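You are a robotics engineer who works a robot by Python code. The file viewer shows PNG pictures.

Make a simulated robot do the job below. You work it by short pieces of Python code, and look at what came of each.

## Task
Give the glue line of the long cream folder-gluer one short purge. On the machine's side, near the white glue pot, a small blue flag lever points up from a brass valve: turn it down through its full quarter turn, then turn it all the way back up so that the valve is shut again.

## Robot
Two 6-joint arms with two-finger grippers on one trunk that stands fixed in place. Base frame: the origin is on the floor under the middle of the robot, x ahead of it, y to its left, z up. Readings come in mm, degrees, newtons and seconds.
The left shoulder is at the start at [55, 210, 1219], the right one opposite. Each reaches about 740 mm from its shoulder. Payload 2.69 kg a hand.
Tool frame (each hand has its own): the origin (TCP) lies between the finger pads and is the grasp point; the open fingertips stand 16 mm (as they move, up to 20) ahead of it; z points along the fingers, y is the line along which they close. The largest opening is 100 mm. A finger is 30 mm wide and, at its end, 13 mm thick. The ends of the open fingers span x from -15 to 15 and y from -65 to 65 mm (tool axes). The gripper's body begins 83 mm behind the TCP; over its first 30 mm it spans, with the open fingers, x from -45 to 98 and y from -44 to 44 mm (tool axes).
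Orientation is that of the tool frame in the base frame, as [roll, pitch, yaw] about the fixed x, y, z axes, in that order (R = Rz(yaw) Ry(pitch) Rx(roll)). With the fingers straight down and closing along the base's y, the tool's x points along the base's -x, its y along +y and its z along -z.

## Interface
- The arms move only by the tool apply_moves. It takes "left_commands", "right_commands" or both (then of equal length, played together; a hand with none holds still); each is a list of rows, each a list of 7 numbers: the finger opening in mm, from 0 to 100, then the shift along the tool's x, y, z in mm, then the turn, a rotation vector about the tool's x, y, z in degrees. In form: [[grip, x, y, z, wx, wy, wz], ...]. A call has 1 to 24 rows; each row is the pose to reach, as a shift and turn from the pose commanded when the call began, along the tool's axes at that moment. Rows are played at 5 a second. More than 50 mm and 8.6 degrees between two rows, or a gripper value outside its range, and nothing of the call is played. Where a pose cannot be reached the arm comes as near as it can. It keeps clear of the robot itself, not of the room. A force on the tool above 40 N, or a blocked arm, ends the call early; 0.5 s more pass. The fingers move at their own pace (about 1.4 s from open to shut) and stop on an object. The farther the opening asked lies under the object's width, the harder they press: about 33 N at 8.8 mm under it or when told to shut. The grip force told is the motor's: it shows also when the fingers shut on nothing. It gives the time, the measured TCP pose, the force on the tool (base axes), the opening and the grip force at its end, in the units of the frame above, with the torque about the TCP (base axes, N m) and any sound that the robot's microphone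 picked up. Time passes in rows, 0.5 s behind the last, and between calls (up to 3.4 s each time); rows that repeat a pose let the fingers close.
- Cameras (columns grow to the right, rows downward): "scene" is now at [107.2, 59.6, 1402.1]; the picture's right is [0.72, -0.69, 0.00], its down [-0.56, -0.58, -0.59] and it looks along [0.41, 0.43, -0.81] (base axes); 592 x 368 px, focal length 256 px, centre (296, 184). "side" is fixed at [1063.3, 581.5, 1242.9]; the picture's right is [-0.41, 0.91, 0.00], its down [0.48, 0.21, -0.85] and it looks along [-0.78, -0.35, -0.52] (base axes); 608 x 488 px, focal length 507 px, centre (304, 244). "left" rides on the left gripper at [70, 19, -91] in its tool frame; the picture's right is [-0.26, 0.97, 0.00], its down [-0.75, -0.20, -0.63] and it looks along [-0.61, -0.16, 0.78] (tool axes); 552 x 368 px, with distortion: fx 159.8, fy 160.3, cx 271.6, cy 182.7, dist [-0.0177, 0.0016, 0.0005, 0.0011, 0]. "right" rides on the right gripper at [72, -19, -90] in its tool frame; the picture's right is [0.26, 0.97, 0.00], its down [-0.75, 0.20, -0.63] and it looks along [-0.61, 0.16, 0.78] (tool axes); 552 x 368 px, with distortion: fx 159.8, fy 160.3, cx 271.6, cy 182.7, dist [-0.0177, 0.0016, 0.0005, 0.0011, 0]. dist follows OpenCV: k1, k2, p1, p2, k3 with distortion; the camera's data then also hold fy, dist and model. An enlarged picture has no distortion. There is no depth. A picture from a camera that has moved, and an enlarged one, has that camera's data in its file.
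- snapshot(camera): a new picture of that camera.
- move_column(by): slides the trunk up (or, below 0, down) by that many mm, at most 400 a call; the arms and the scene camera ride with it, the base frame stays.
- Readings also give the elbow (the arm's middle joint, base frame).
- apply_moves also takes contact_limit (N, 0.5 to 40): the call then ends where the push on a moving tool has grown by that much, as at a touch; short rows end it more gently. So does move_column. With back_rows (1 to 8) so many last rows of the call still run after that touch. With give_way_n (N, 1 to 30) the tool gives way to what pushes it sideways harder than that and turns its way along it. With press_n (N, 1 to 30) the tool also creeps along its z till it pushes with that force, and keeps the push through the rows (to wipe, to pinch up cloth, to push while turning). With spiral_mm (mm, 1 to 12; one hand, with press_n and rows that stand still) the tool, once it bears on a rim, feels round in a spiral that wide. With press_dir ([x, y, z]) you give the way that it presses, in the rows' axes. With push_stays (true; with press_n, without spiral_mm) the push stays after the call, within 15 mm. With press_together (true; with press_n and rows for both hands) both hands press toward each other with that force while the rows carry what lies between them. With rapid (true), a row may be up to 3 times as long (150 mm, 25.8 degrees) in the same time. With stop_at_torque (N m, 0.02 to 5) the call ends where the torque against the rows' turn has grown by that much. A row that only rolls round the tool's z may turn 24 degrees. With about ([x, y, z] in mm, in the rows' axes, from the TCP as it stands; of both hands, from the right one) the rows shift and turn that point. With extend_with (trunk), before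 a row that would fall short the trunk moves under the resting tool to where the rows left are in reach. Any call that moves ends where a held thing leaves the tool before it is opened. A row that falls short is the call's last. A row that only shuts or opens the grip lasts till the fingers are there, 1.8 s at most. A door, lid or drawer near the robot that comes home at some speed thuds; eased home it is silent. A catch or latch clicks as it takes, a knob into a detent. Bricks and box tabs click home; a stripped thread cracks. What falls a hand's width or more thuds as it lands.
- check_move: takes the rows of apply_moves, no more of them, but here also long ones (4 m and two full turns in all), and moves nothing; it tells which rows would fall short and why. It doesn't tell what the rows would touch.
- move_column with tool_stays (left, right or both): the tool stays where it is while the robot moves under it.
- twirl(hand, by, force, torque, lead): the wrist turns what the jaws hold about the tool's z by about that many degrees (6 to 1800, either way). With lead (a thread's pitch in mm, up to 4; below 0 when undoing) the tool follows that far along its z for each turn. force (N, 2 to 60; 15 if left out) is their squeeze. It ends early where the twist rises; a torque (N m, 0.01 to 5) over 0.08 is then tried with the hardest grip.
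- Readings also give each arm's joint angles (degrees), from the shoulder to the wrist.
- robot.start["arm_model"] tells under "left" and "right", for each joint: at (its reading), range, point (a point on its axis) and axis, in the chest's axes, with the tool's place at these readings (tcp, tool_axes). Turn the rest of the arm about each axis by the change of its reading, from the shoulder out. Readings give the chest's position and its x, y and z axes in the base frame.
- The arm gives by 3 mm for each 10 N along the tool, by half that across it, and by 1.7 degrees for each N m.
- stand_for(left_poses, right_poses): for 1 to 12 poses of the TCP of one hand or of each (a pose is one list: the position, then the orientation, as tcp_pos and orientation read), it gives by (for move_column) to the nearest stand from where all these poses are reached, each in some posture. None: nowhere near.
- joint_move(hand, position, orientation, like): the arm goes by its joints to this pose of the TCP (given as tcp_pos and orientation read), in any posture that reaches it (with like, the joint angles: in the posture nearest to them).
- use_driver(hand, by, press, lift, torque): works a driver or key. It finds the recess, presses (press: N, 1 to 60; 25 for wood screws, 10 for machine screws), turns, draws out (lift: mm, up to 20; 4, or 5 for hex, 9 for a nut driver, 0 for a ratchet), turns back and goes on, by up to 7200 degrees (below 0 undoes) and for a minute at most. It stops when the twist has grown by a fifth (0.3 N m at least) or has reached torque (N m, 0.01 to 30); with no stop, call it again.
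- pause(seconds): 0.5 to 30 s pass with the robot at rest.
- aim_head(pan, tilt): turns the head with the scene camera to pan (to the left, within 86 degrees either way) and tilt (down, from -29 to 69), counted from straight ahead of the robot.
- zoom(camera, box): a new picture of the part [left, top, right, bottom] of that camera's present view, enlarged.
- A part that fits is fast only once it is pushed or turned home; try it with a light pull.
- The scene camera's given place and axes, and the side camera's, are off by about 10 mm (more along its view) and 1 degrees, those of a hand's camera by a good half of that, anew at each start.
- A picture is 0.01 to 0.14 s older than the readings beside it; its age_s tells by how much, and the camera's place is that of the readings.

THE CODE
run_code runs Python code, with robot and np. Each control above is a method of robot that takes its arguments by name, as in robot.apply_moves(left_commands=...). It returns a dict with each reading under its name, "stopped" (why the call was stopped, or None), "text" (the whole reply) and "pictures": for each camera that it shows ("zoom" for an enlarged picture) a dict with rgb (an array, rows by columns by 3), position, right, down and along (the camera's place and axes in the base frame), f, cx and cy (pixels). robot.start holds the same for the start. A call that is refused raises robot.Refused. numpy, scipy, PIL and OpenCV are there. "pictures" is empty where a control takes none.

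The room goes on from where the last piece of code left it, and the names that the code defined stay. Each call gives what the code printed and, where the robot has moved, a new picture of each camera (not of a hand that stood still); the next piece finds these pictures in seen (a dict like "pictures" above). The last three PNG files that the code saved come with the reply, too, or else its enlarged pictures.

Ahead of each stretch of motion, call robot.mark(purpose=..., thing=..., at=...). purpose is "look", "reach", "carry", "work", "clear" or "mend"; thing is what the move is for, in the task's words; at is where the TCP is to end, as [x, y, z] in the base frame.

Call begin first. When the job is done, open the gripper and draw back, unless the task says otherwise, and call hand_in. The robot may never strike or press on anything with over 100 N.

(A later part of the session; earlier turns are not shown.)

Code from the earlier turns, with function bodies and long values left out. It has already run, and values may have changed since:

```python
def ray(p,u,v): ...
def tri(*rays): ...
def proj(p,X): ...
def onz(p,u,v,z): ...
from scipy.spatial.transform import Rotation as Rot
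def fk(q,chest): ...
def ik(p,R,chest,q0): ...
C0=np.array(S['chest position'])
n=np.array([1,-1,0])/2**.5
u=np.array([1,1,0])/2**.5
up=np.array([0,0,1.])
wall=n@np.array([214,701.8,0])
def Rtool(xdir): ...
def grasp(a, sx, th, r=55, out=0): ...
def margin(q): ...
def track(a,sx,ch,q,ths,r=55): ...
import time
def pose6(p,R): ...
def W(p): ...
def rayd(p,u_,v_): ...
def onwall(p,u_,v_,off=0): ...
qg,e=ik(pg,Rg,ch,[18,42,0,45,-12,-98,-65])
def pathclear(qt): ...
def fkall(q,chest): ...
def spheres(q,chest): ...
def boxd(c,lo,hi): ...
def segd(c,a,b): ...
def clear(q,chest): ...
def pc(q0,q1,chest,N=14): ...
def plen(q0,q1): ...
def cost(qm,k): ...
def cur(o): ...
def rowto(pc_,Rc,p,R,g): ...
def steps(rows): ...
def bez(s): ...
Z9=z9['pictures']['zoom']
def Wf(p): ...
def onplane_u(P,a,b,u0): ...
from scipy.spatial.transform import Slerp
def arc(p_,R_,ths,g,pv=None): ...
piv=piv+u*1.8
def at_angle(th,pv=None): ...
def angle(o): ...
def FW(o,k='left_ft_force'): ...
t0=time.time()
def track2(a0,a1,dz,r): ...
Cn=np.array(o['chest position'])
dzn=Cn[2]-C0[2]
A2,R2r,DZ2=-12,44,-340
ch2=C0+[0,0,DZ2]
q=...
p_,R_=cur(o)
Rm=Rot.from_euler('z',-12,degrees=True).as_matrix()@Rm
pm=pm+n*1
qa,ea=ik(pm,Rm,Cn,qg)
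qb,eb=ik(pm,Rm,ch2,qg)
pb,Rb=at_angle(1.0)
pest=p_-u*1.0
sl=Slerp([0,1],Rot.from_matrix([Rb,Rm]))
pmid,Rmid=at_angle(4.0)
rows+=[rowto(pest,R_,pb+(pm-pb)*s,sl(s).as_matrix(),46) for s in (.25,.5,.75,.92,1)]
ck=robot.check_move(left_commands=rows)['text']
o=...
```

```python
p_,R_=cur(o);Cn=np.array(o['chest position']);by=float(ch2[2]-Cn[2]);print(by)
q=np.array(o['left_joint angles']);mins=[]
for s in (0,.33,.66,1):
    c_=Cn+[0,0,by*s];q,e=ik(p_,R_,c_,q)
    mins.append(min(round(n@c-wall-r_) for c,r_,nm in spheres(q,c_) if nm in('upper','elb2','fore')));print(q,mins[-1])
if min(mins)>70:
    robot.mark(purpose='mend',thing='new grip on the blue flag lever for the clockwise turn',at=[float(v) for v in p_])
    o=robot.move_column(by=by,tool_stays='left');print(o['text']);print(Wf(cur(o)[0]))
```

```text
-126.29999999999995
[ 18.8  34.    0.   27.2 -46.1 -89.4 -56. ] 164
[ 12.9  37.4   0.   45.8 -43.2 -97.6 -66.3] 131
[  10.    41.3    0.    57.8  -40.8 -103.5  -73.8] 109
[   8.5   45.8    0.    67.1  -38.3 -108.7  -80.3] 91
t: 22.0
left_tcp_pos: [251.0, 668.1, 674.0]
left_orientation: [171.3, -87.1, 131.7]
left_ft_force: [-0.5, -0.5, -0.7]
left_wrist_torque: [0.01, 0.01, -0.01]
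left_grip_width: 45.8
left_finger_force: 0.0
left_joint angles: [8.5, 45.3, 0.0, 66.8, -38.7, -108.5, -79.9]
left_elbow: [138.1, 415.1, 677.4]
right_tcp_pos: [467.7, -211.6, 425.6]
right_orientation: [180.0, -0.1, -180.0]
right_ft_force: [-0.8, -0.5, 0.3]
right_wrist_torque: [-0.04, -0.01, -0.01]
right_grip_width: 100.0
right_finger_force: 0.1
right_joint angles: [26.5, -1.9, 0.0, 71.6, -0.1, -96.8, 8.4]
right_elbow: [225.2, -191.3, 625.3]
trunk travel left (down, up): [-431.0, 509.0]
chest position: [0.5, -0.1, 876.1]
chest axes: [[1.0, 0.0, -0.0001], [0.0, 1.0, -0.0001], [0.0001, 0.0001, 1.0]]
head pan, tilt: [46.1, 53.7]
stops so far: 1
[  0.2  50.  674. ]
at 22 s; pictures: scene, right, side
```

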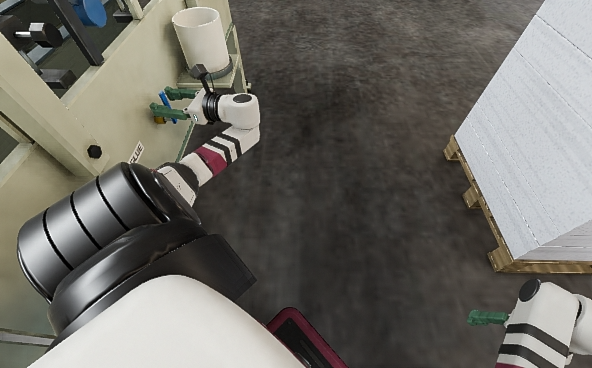

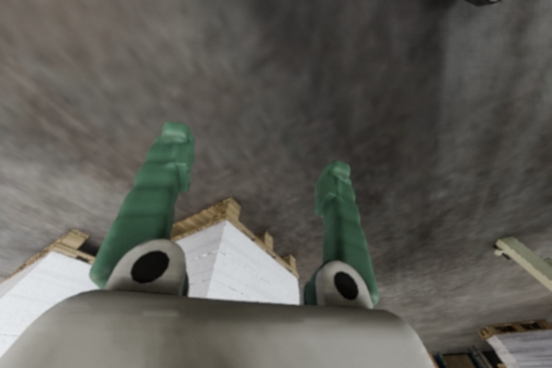

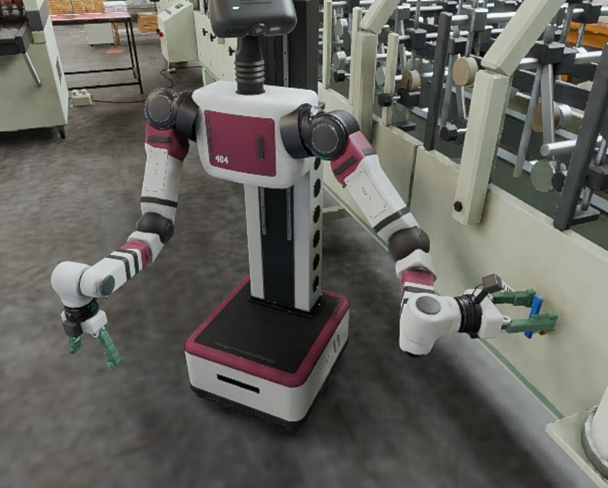

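```python
p_,R_=cur(o)
RA=grasp(A2,1,0,45)[1];pA=piv+up*45+n*(46.5-(n@piv-wall))
sl=Slerp([0,1],Rot.from_matrix([R_,RA]))
rows=[rowto(p_,R_,p_+(pA-p_)*s,sl(s).as_matrix(),g) for s,g in ((.15,44),(.42,40),(.7,35),(.9,30),(1,26),(1,7))]
print(steps(rows));ck=robot.check_move(left_commands=rows)['text'];print(ck)
if 'every row' in ck:
    robot.mark(purpose='reach',thing='blue flag lever',at=[float(v) for v in pA])
    o=robot.apply_moves(left_commands=rows);print(o['text']);print(Wf(cur(o)[0]),angle(o),FW(o))
    print(robot.check_move(left_commands=[rowto(pA,RA,*at_angle(t),7) for t in -np.linspace(0,97,17)[1:]])['text'])
    zc3=robot.zoom(camera='scene',box=[135,70,215,135])
```

```text
(np.float64(2.0670891762224346), np.float64(5.3530683082999175))
every row is in reach
t: 24.2
left_tcp_pos: [249.6, 669.9, 667.2]
left_orientation: [0.7, -78.3, -45.5]
left_ft_force: [-0.1, -0.2, -0.8]
left_wrist_torque: [0.02, 0.0, 0.02]
left_grip_width: 15.1
left_finger_force: 27.8
left_joint angles: [23.4, 41.0, 0.0, 28.6, -52.6, -105.3, -67.2]
left_elbow: [207.6, 391.2, 693.0]
right_tcp_pos: [467.8, -211.6, 425.4]
right_orientation: [180.0, -0.1, -180.0]
right_ft_force: [0.4, -0.6, -0.6]
right_wrist_torque: [-0.01, -0.02, -0.01]
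right_grip_width: 100.0
right_finger_force: 0.1
right_joint angles: [26.5, -1.9, 0.0, 71.5, -0.1, -96.8, 8.4]
right_elbow: [225.2, -191.3, 625.3]
left joints allow a turn about the tool's z of: [100.0, -240.0]
trunk travel left (down, up): [-431.0, 509.0]
chest position: [0.5, -0.1, 876.0]
chest axes: [[1.0, 0.0, -0.0001], [0.0, 1.0, -0.0001], [0.0001, 0.0001, 1.0]]
head pan, tilt: [46.1, 53.7]
stops so far: 1
[  0.5  47.7 667.2] (np.float64(0.1), np.float64(-0.7), np.float64(44.7)) [-0.2  0.1 -0.8]
every row is in reach
at 24 s; pictures: scene, left, side, 093_zoom.png
```

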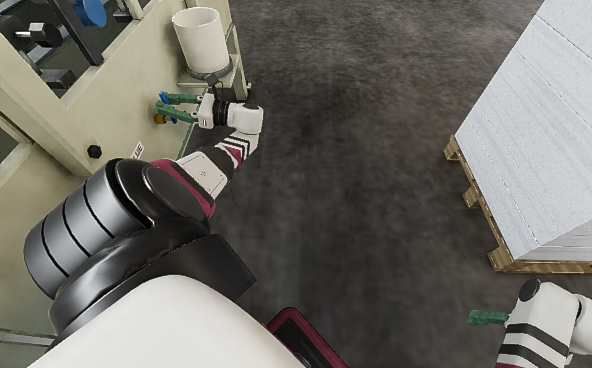

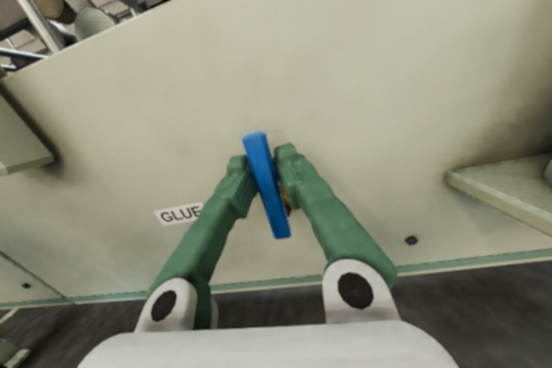

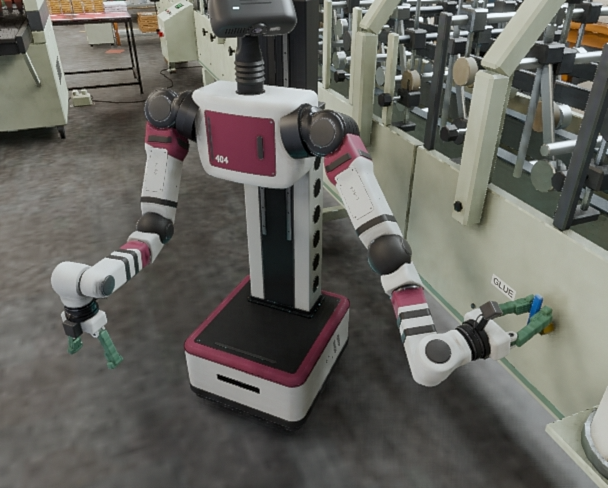

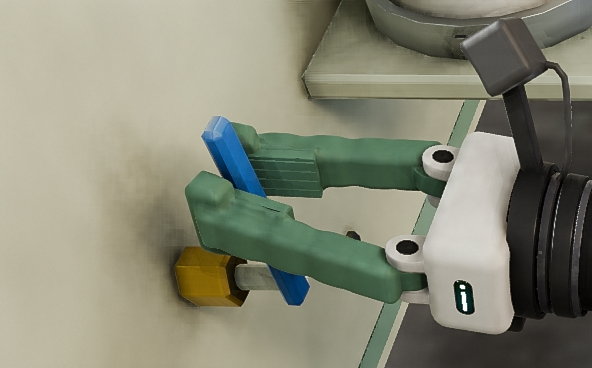

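```python
C3=zc3['pictures']['zoom'];shelf=Wf(onwall(C3,308,92));print('shelf edge',shelf, Wf(onwall(seen['left'],449,175)))
if shelf[0]>155:
    ths=-np.array([2,6]+list(np.linspace(11,83,13))+[87.5,91,94,97])
    rows=[rowto(pA,RA,*at_angle(t),7) for t in ths];print(steps(rows))
    robot.mark(purpose='work',thing='blue flag lever',at=[float(v) for v in at_angle(-90)[0]])
    o=robot.apply_moves(left_commands=rows,contact_limit=13);print(o['text'])
    print(angle(o),FW(o),FW(o,'left_wrist_torque'))
    zc4=robot.zoom(camera='scene',box=[135,70,215,135]);zs4=robot.zoom(camera='side',box=[490,285,590,365]);zl4=robot.zoom(camera='left',box=[150,100,400,270])
```

```text
shelf edge [167.5  -0.  610.7] [165.4   0.  611.2]
(np.float64(4.710236061864987), np.float64(6.000000000000025))
t: 28.7
left_tcp_pos: [279.0, 706.2, 621.6]
left_orientation: [-90.5, 3.1, 33.0]
left_ft_force: [-2.4, 1.1, 0.7]
left_wrist_torque: [0.22, -0.14, -0.06]
left_grip_width: 10.6
left_finger_force: 13.4
left_joint angles: [25.6, 40.6, 0.0, 24.0, -47.3, -87.7, -156.6]
left_elbow: [217.9, 389.5, 696.8]
right_tcp_pos: [467.5, -211.9, 425.5]
right_orientation: [180.0, -0.1, -180.0]
right_ft_force: [-0.2, 0.2, 0.0]
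right_wrist_torque: [0.0, 0.02, 0.03]
right_grip_width: 100.0
right_finger_force: 0.0
right_joint angles: [26.5, -1.9, 0.0, 71.5, -0.1, -96.8, 8.4]
right_elbow: [225.2, -191.3, 625.3]
left joints allow a turn about the tool's z of: [10.0, -330.0]
trunk travel left (down, up): [-434.0, 506.0]
chest position: [0.2, -0.1, 876.0]
chest axes: [[1.0, -0.0003, 0.0002], [0.0003, 1.0, -0.0001], [-0.0002, 0.0001, 1.0]]
head pan, tilt: [46.1, 53.7]
stops so far: 1
stopped in row 19 (left hand): the force on the tool changed by as much as was asked; the commanded pose now lies on the row's line, as far along as the tool got
(np.float64(-93.1), np.float64(-91.1), np.float64(47.0)) [-0.9 -2.5  0.7] [ 0.1  0.2 -0.1]
at 29 s; pictures: scene, left, side, 096_zoom.png, 097_zoom.png, 098_zoom.png
```

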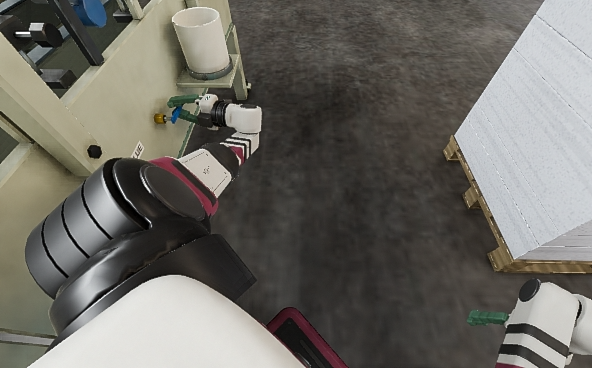

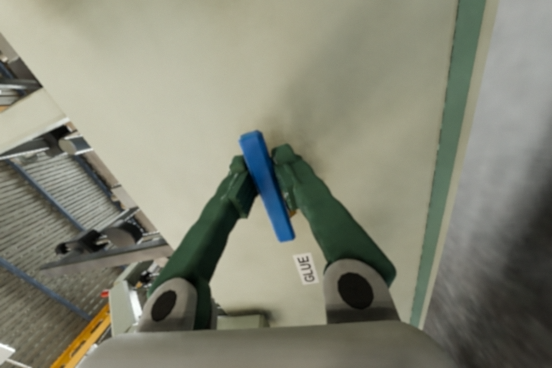

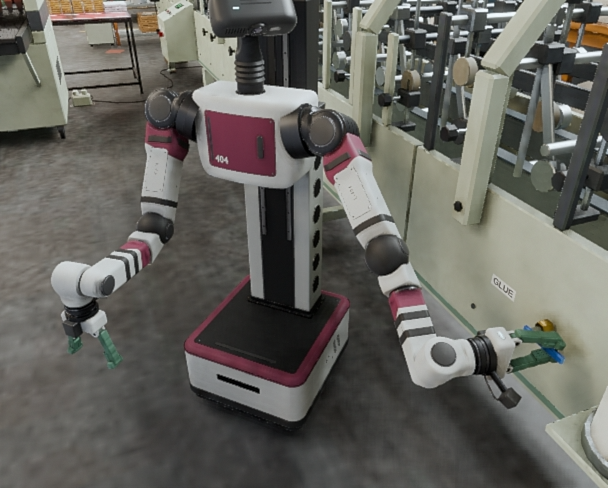

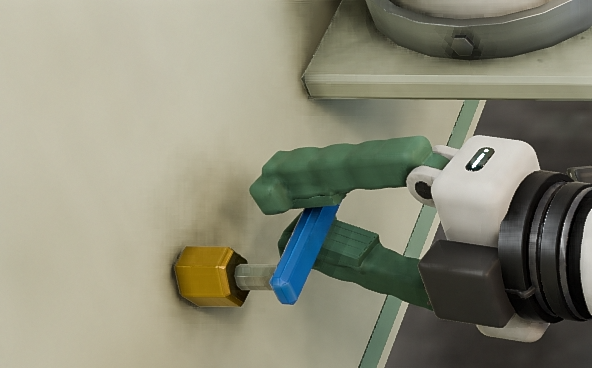

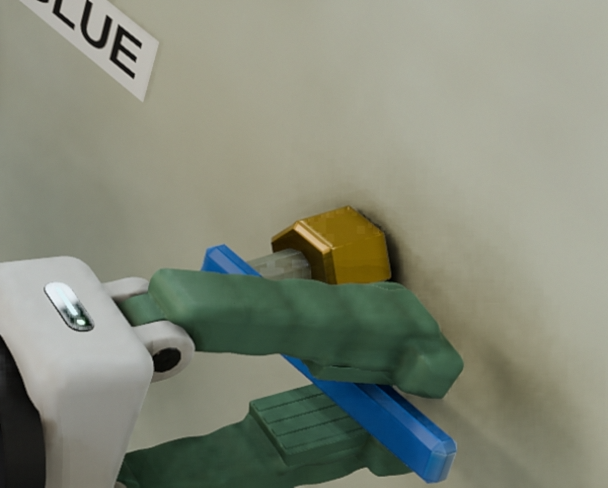

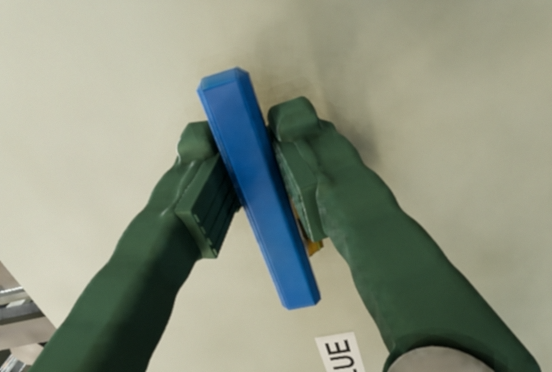

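```python
S4=zs4['pictures']['zoom'];L4=zl4['pictures']['zoom'];C4=zc4['pictures']['zoom']
def onw(P,a,b,w_): return onwall(P,a,b,w_)
tip=onw(S4,442,461,47.8);tail=onw(S4,212,258,47.8)
top0=onw(Z9,297,73,47.8);bot0=onw(Z9,196,428,47.8);stem0=onw(Z9,245,378,36.3)
print(Wf(tip),Wf(tail),Wf(top0),Wf(bot0),Wf(stem0))
d=tip-stem0;print('side: from vertical',np.degrees(np.arctan2(d@u,d[2])),np.hypot(d@u,d[2]))
a_=onw(L4,225,80,52);b_=onw(L4,302,307,52);d=a_-b_;print('hand cam',np.degrees(np.arctan2(d@u,d[2])),Wf(a_),Wf(b_))
print(Wf(cur(o)[0]))
```

```text
[ 79.4  47.8 623.8] [-12.   47.8 624.3] [ -1.9  47.8 703.2] [ -0.4  47.8 612.2] [ -1.9  36.3 621. ]
side: from vertical 88.00995727441737 81.39427913869643
hand cam 91.638199587143 [ 83.2  52.  621.5] [ -3.7  52.  624. ]
[ 47.   42.9 621.6]
at 29 s; pictures: none, as the robot has not moved
```

```python
p_,R_=cur(o)
th0=-92.5
dlt=Rot.from_rotvec(n*np.radians(-th0)).apply(p_-piv)-(pA-piv)   # grip offset in the lever's frame
print(dlt@u,dlt@n,dlt[2])
ths=[-90,-86]+list(np.linspace(-80.5,-7,13))+[-2.5,1,4,7]
rows=[]
for t in ths:
    p,R=at_angle(t);k=1-0.5*(t-th0)/(7-th0)
    rows.append(rowto(p_,R_,p+Rot.from_rotvec(n*np.radians(t)).apply(dlt)*k,R,7))
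print(steps(rows))
robot.mark(purpose='work',thing='blue flag lever',at=[float(v) for v in pA])
o=robot.apply_moves(left_commands=rows,contact_limit=13);print(o['text'])
print(angle(o),FW(o),FW(o,'left_wrist_torque'),Wf(cur(o)[0]))
zc5=robot.zoom(camera='scene',box=[135,70,215,135]);zs5=robot.zoom(camera='side',box=[480,270,580,350])
```

```text
-1.1497084751801478 -3.649329060095277 1.96568042801794
(np.float64(4.971388068334519), np.float64(6.125000000000022))
t: 33.1
left_tcp_pos: [246.6, 672.4, 666.8]
left_orientation: [12.5, -78.0, -57.5]
left_ft_force: [-1.8, 4.1, -2.7]
left_wrist_torque: [-0.11, 0.04, 0.0]
left_grip_width: 10.1
left_finger_force: 12.2
left_joint angles: [23.1, 41.4, 0.0, 28.5, -52.3, -105.1, -64.5]
left_elbow: [207.4, 392.8, 693.0]
right_tcp_pos: [467.4, -209.5, 424.7]
right_orientation: [-179.9, -0.1, -180.0]
right_ft_force: [-0.1, 0.9, -0.7]
right_wrist_torque: [0.03, -0.02, 0.01]
right_grip_width: 100.0
right_finger_force: 0.1
right_joint angles: [26.5, -2.0, 0.0, 71.5, -0.1, -96.7, 8.4]
right_elbow: [225.2, -191.3, 625.3]
left joints allow a turn about the tool's z of: [110.0, -230.0]
trunk travel left (down, up): [-434.0, 506.0]
chest position: [-0.3, 2.5, 875.6]
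chest axes: [[1.0, 0.0, -0.0004], [-0.0001, 1.0, -0.0018], [0.0004, 0.0018, 1.0]]
head pan, tilt: [46.1, 53.7]
stops so far: 1
stopped in row 19 (left hand): the force on the tool changed by as much as was asked; the commanded pose now lies on the row's line, as far along as the tool got
(np.float64(2.6), np.float64(-0.2), np.float64(44.3)) [ 1.6 -4.2 -2.7] [-0.1 -0.1  0. ] [  0.2  43.8 666.8]
at 33 s; pictures: scene, left, side, 101_zoom.png, 102_zoom.png
```

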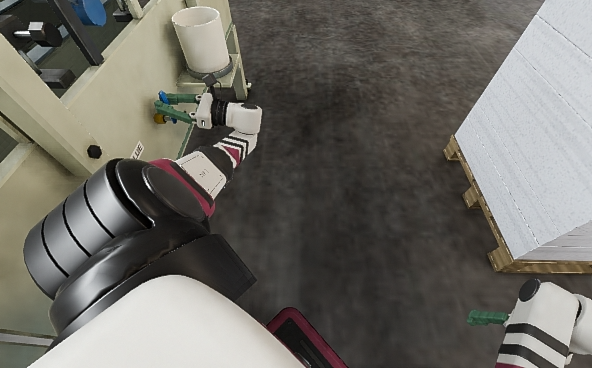

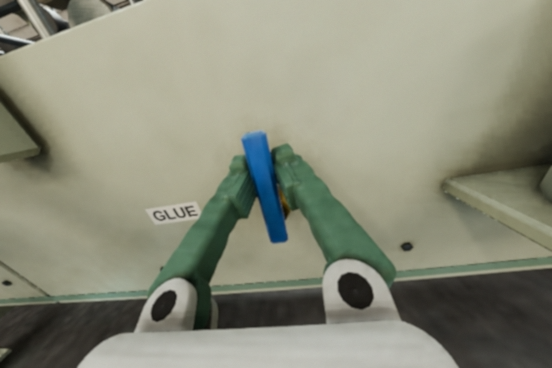

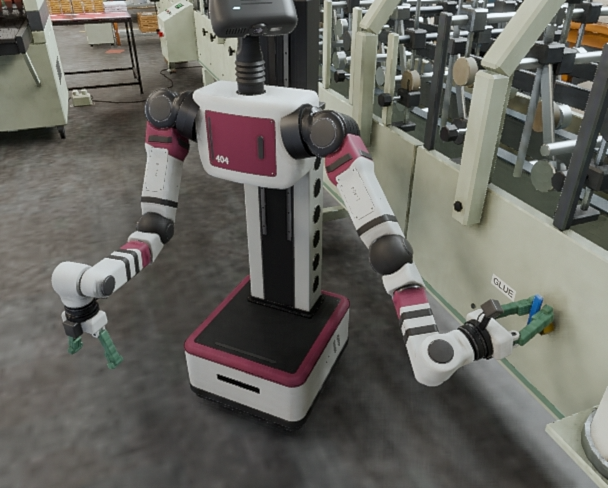

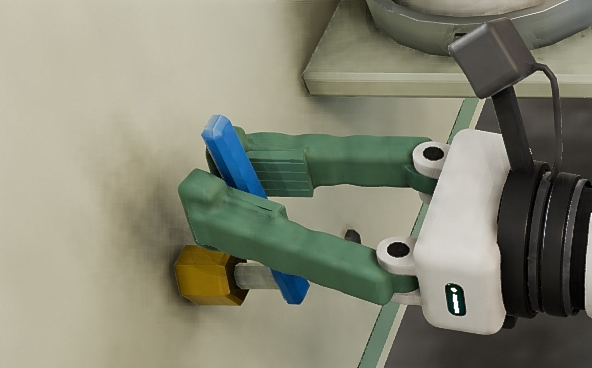

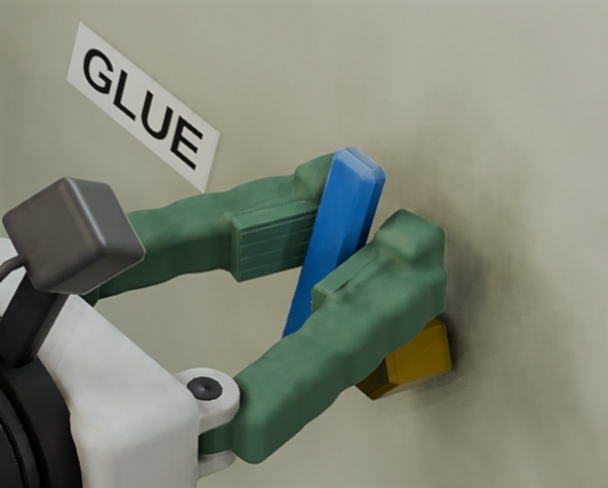

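```python
p_,R_=cur(o);Cn=np.array(o['chest position'])
pe=p_+n*95-u*22+up*5
Re=Rot.from_euler('z',-24,degrees=True).as_matrix()@grasp(-8,1,0)[1]
sl=Slerp([0,1],Rot.from_matrix([R_,Re]))
rows=[[44,0,0,0,0,0,0]];q=np.array(o['left_joint angles'])
for s,g in ((.08,50),(.25,56),(.45,62),(.65,66),(.83,70),(.95,70),(1,70)):
    p=p_+n*95*s+(-u*22+up*5)*s*s;R=sl(s).as_matrix();rows.append(rowto(p_,R_,p,R,g))
    q,e=ik(p,R,Cn,q);print(q,round(e,2),Wf(p),min(round(n@c-wall-r_) for c,r_,nm in spheres(q,Cn) if nm in('upper','elb2','fore')))
ck=robot.check_move(left_commands=rows)['text'];print(steps(rows),ck)
if 'every row' in ck:
    robot.mark(purpose='clear',thing='blue flag lever',at=[float(v) for v in pe])
    o=robot.apply_moves(left_commands=rows);print(o['text'])
    zs6=robot.zoom(camera='side',box=[515,288,565,343]);zc6=robot.zoom(camera='scene',box=[120,0,280,150]);zl6=robot.zoom(camera='left',box=[150,100,400,270])
```

```text
[  21.    40.5    0.    34.   -53.1 -106.3  -66.8] 0.0 [  0.   51.4 666.8] 148
[  17.6   39.3    0.    43.3  -54.8 -107.3  -70.8] 0.0 [ -1.2  67.6 667.1] 140
[  14.3   37.7    0.    52.5  -57.1 -107.6  -75. ] 0.0 [ -4.3  86.6 667.8] 133
[  11.6   35.9    0.    60.7  -59.6 -107.2  -78.8] 0.0 [ -9.1 105.6 668.9] 128
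[   9.4   34.     0.    67.6  -62.  -106.4  -82.1] 0.0 [-15.  122.7 670.2] 126
[   8.1   32.6    0.    71.9  -63.7 -105.6  -84.3] 0.0 [-19.7 134.1 671.3] 125
[   7.5   32.     0.    73.7  -64.4 -105.3  -85.2] 0.0 [-21.8 138.8 671.8] 125
(np.float64(19.6376067788313), np.float64(4.847913430665216)) every row is in reach
t: 36.5
left_tcp_pos: [300.7, 587.4, 672.2]
left_orientation: [3.8, -81.5, -72.1]
left_ft_force: [0.5, 0.1, -0.8]
left_wrist_torque: [0.06, 0.01, -0.02]
left_grip_width: 70.0
left_finger_force: 0.0
left_joint angles: [8.1, 31.9, 0.0, 72.4, -64.8, -105.6, -84.3]
left_elbow: [140.9, 361.7, 637.5]
right_tcp_pos: [467.9, -210.8, 424.0]
right_orientation: [180.0, -0.1, -180.0]
right_ft_force: [0.1, -0.8, -0.8]
right_wrist_torque: [0.0, 0.01, -0.02]
right_grip_width: 100.0
right_finger_force: 0.0
right_joint angles: [26.5, -1.9, 0.0, 71.5, -0.1, -96.7, 8.4]
right_elbow: [225.2, -191.3, 625.3]
left joints allow a turn about the tool's z of: [80.0, -250.0]
trunk travel left (down, up): [-434.0, 506.0]
chest position: [-0.2, 0.1, 876.5]
chest axes: [[1.0, 0.0, -0.0002], [0.0, 1.0, -0.0001], [0.0002, 0.0001, 1.0]]
head pan, tilt: [46.1, 53.7]
stops so far: 1
at 37 s; pictures: scene, left, side, 106_zoom.png, 107_zoom.png, 108_zoom.png
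```

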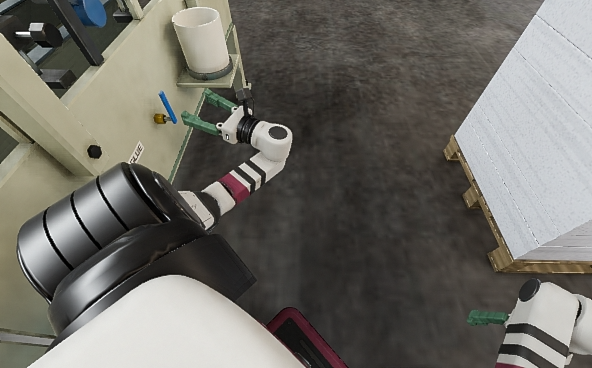

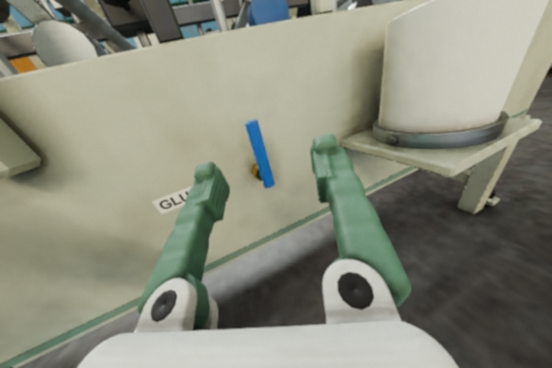

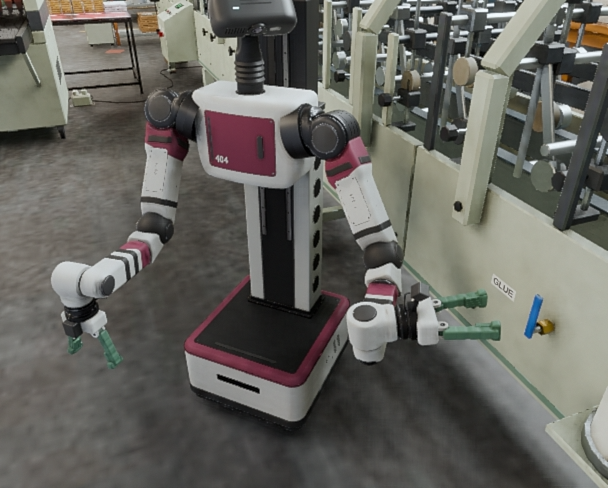

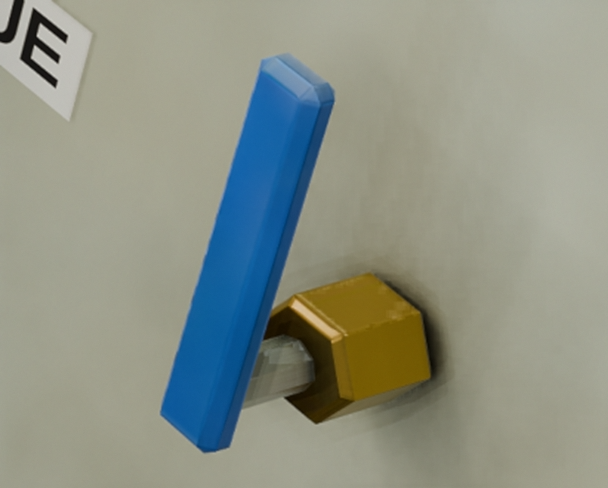

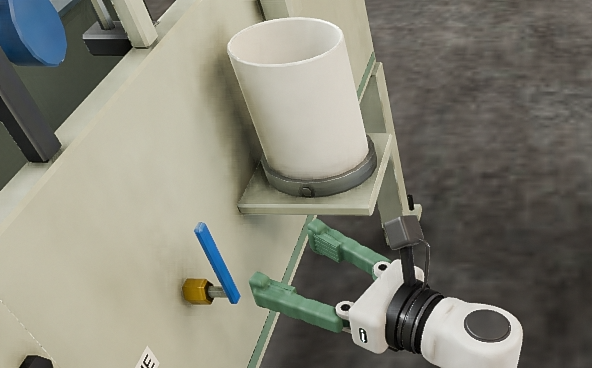

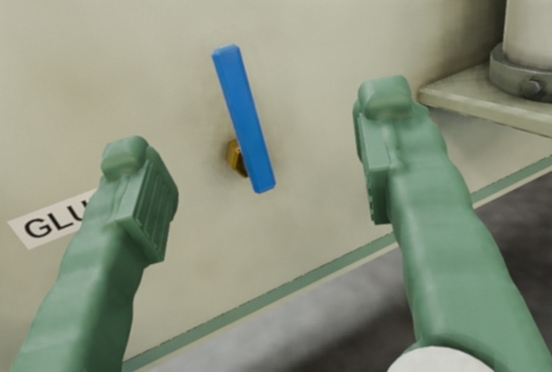

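Request:
hand_in()

```text
Handed in.
```

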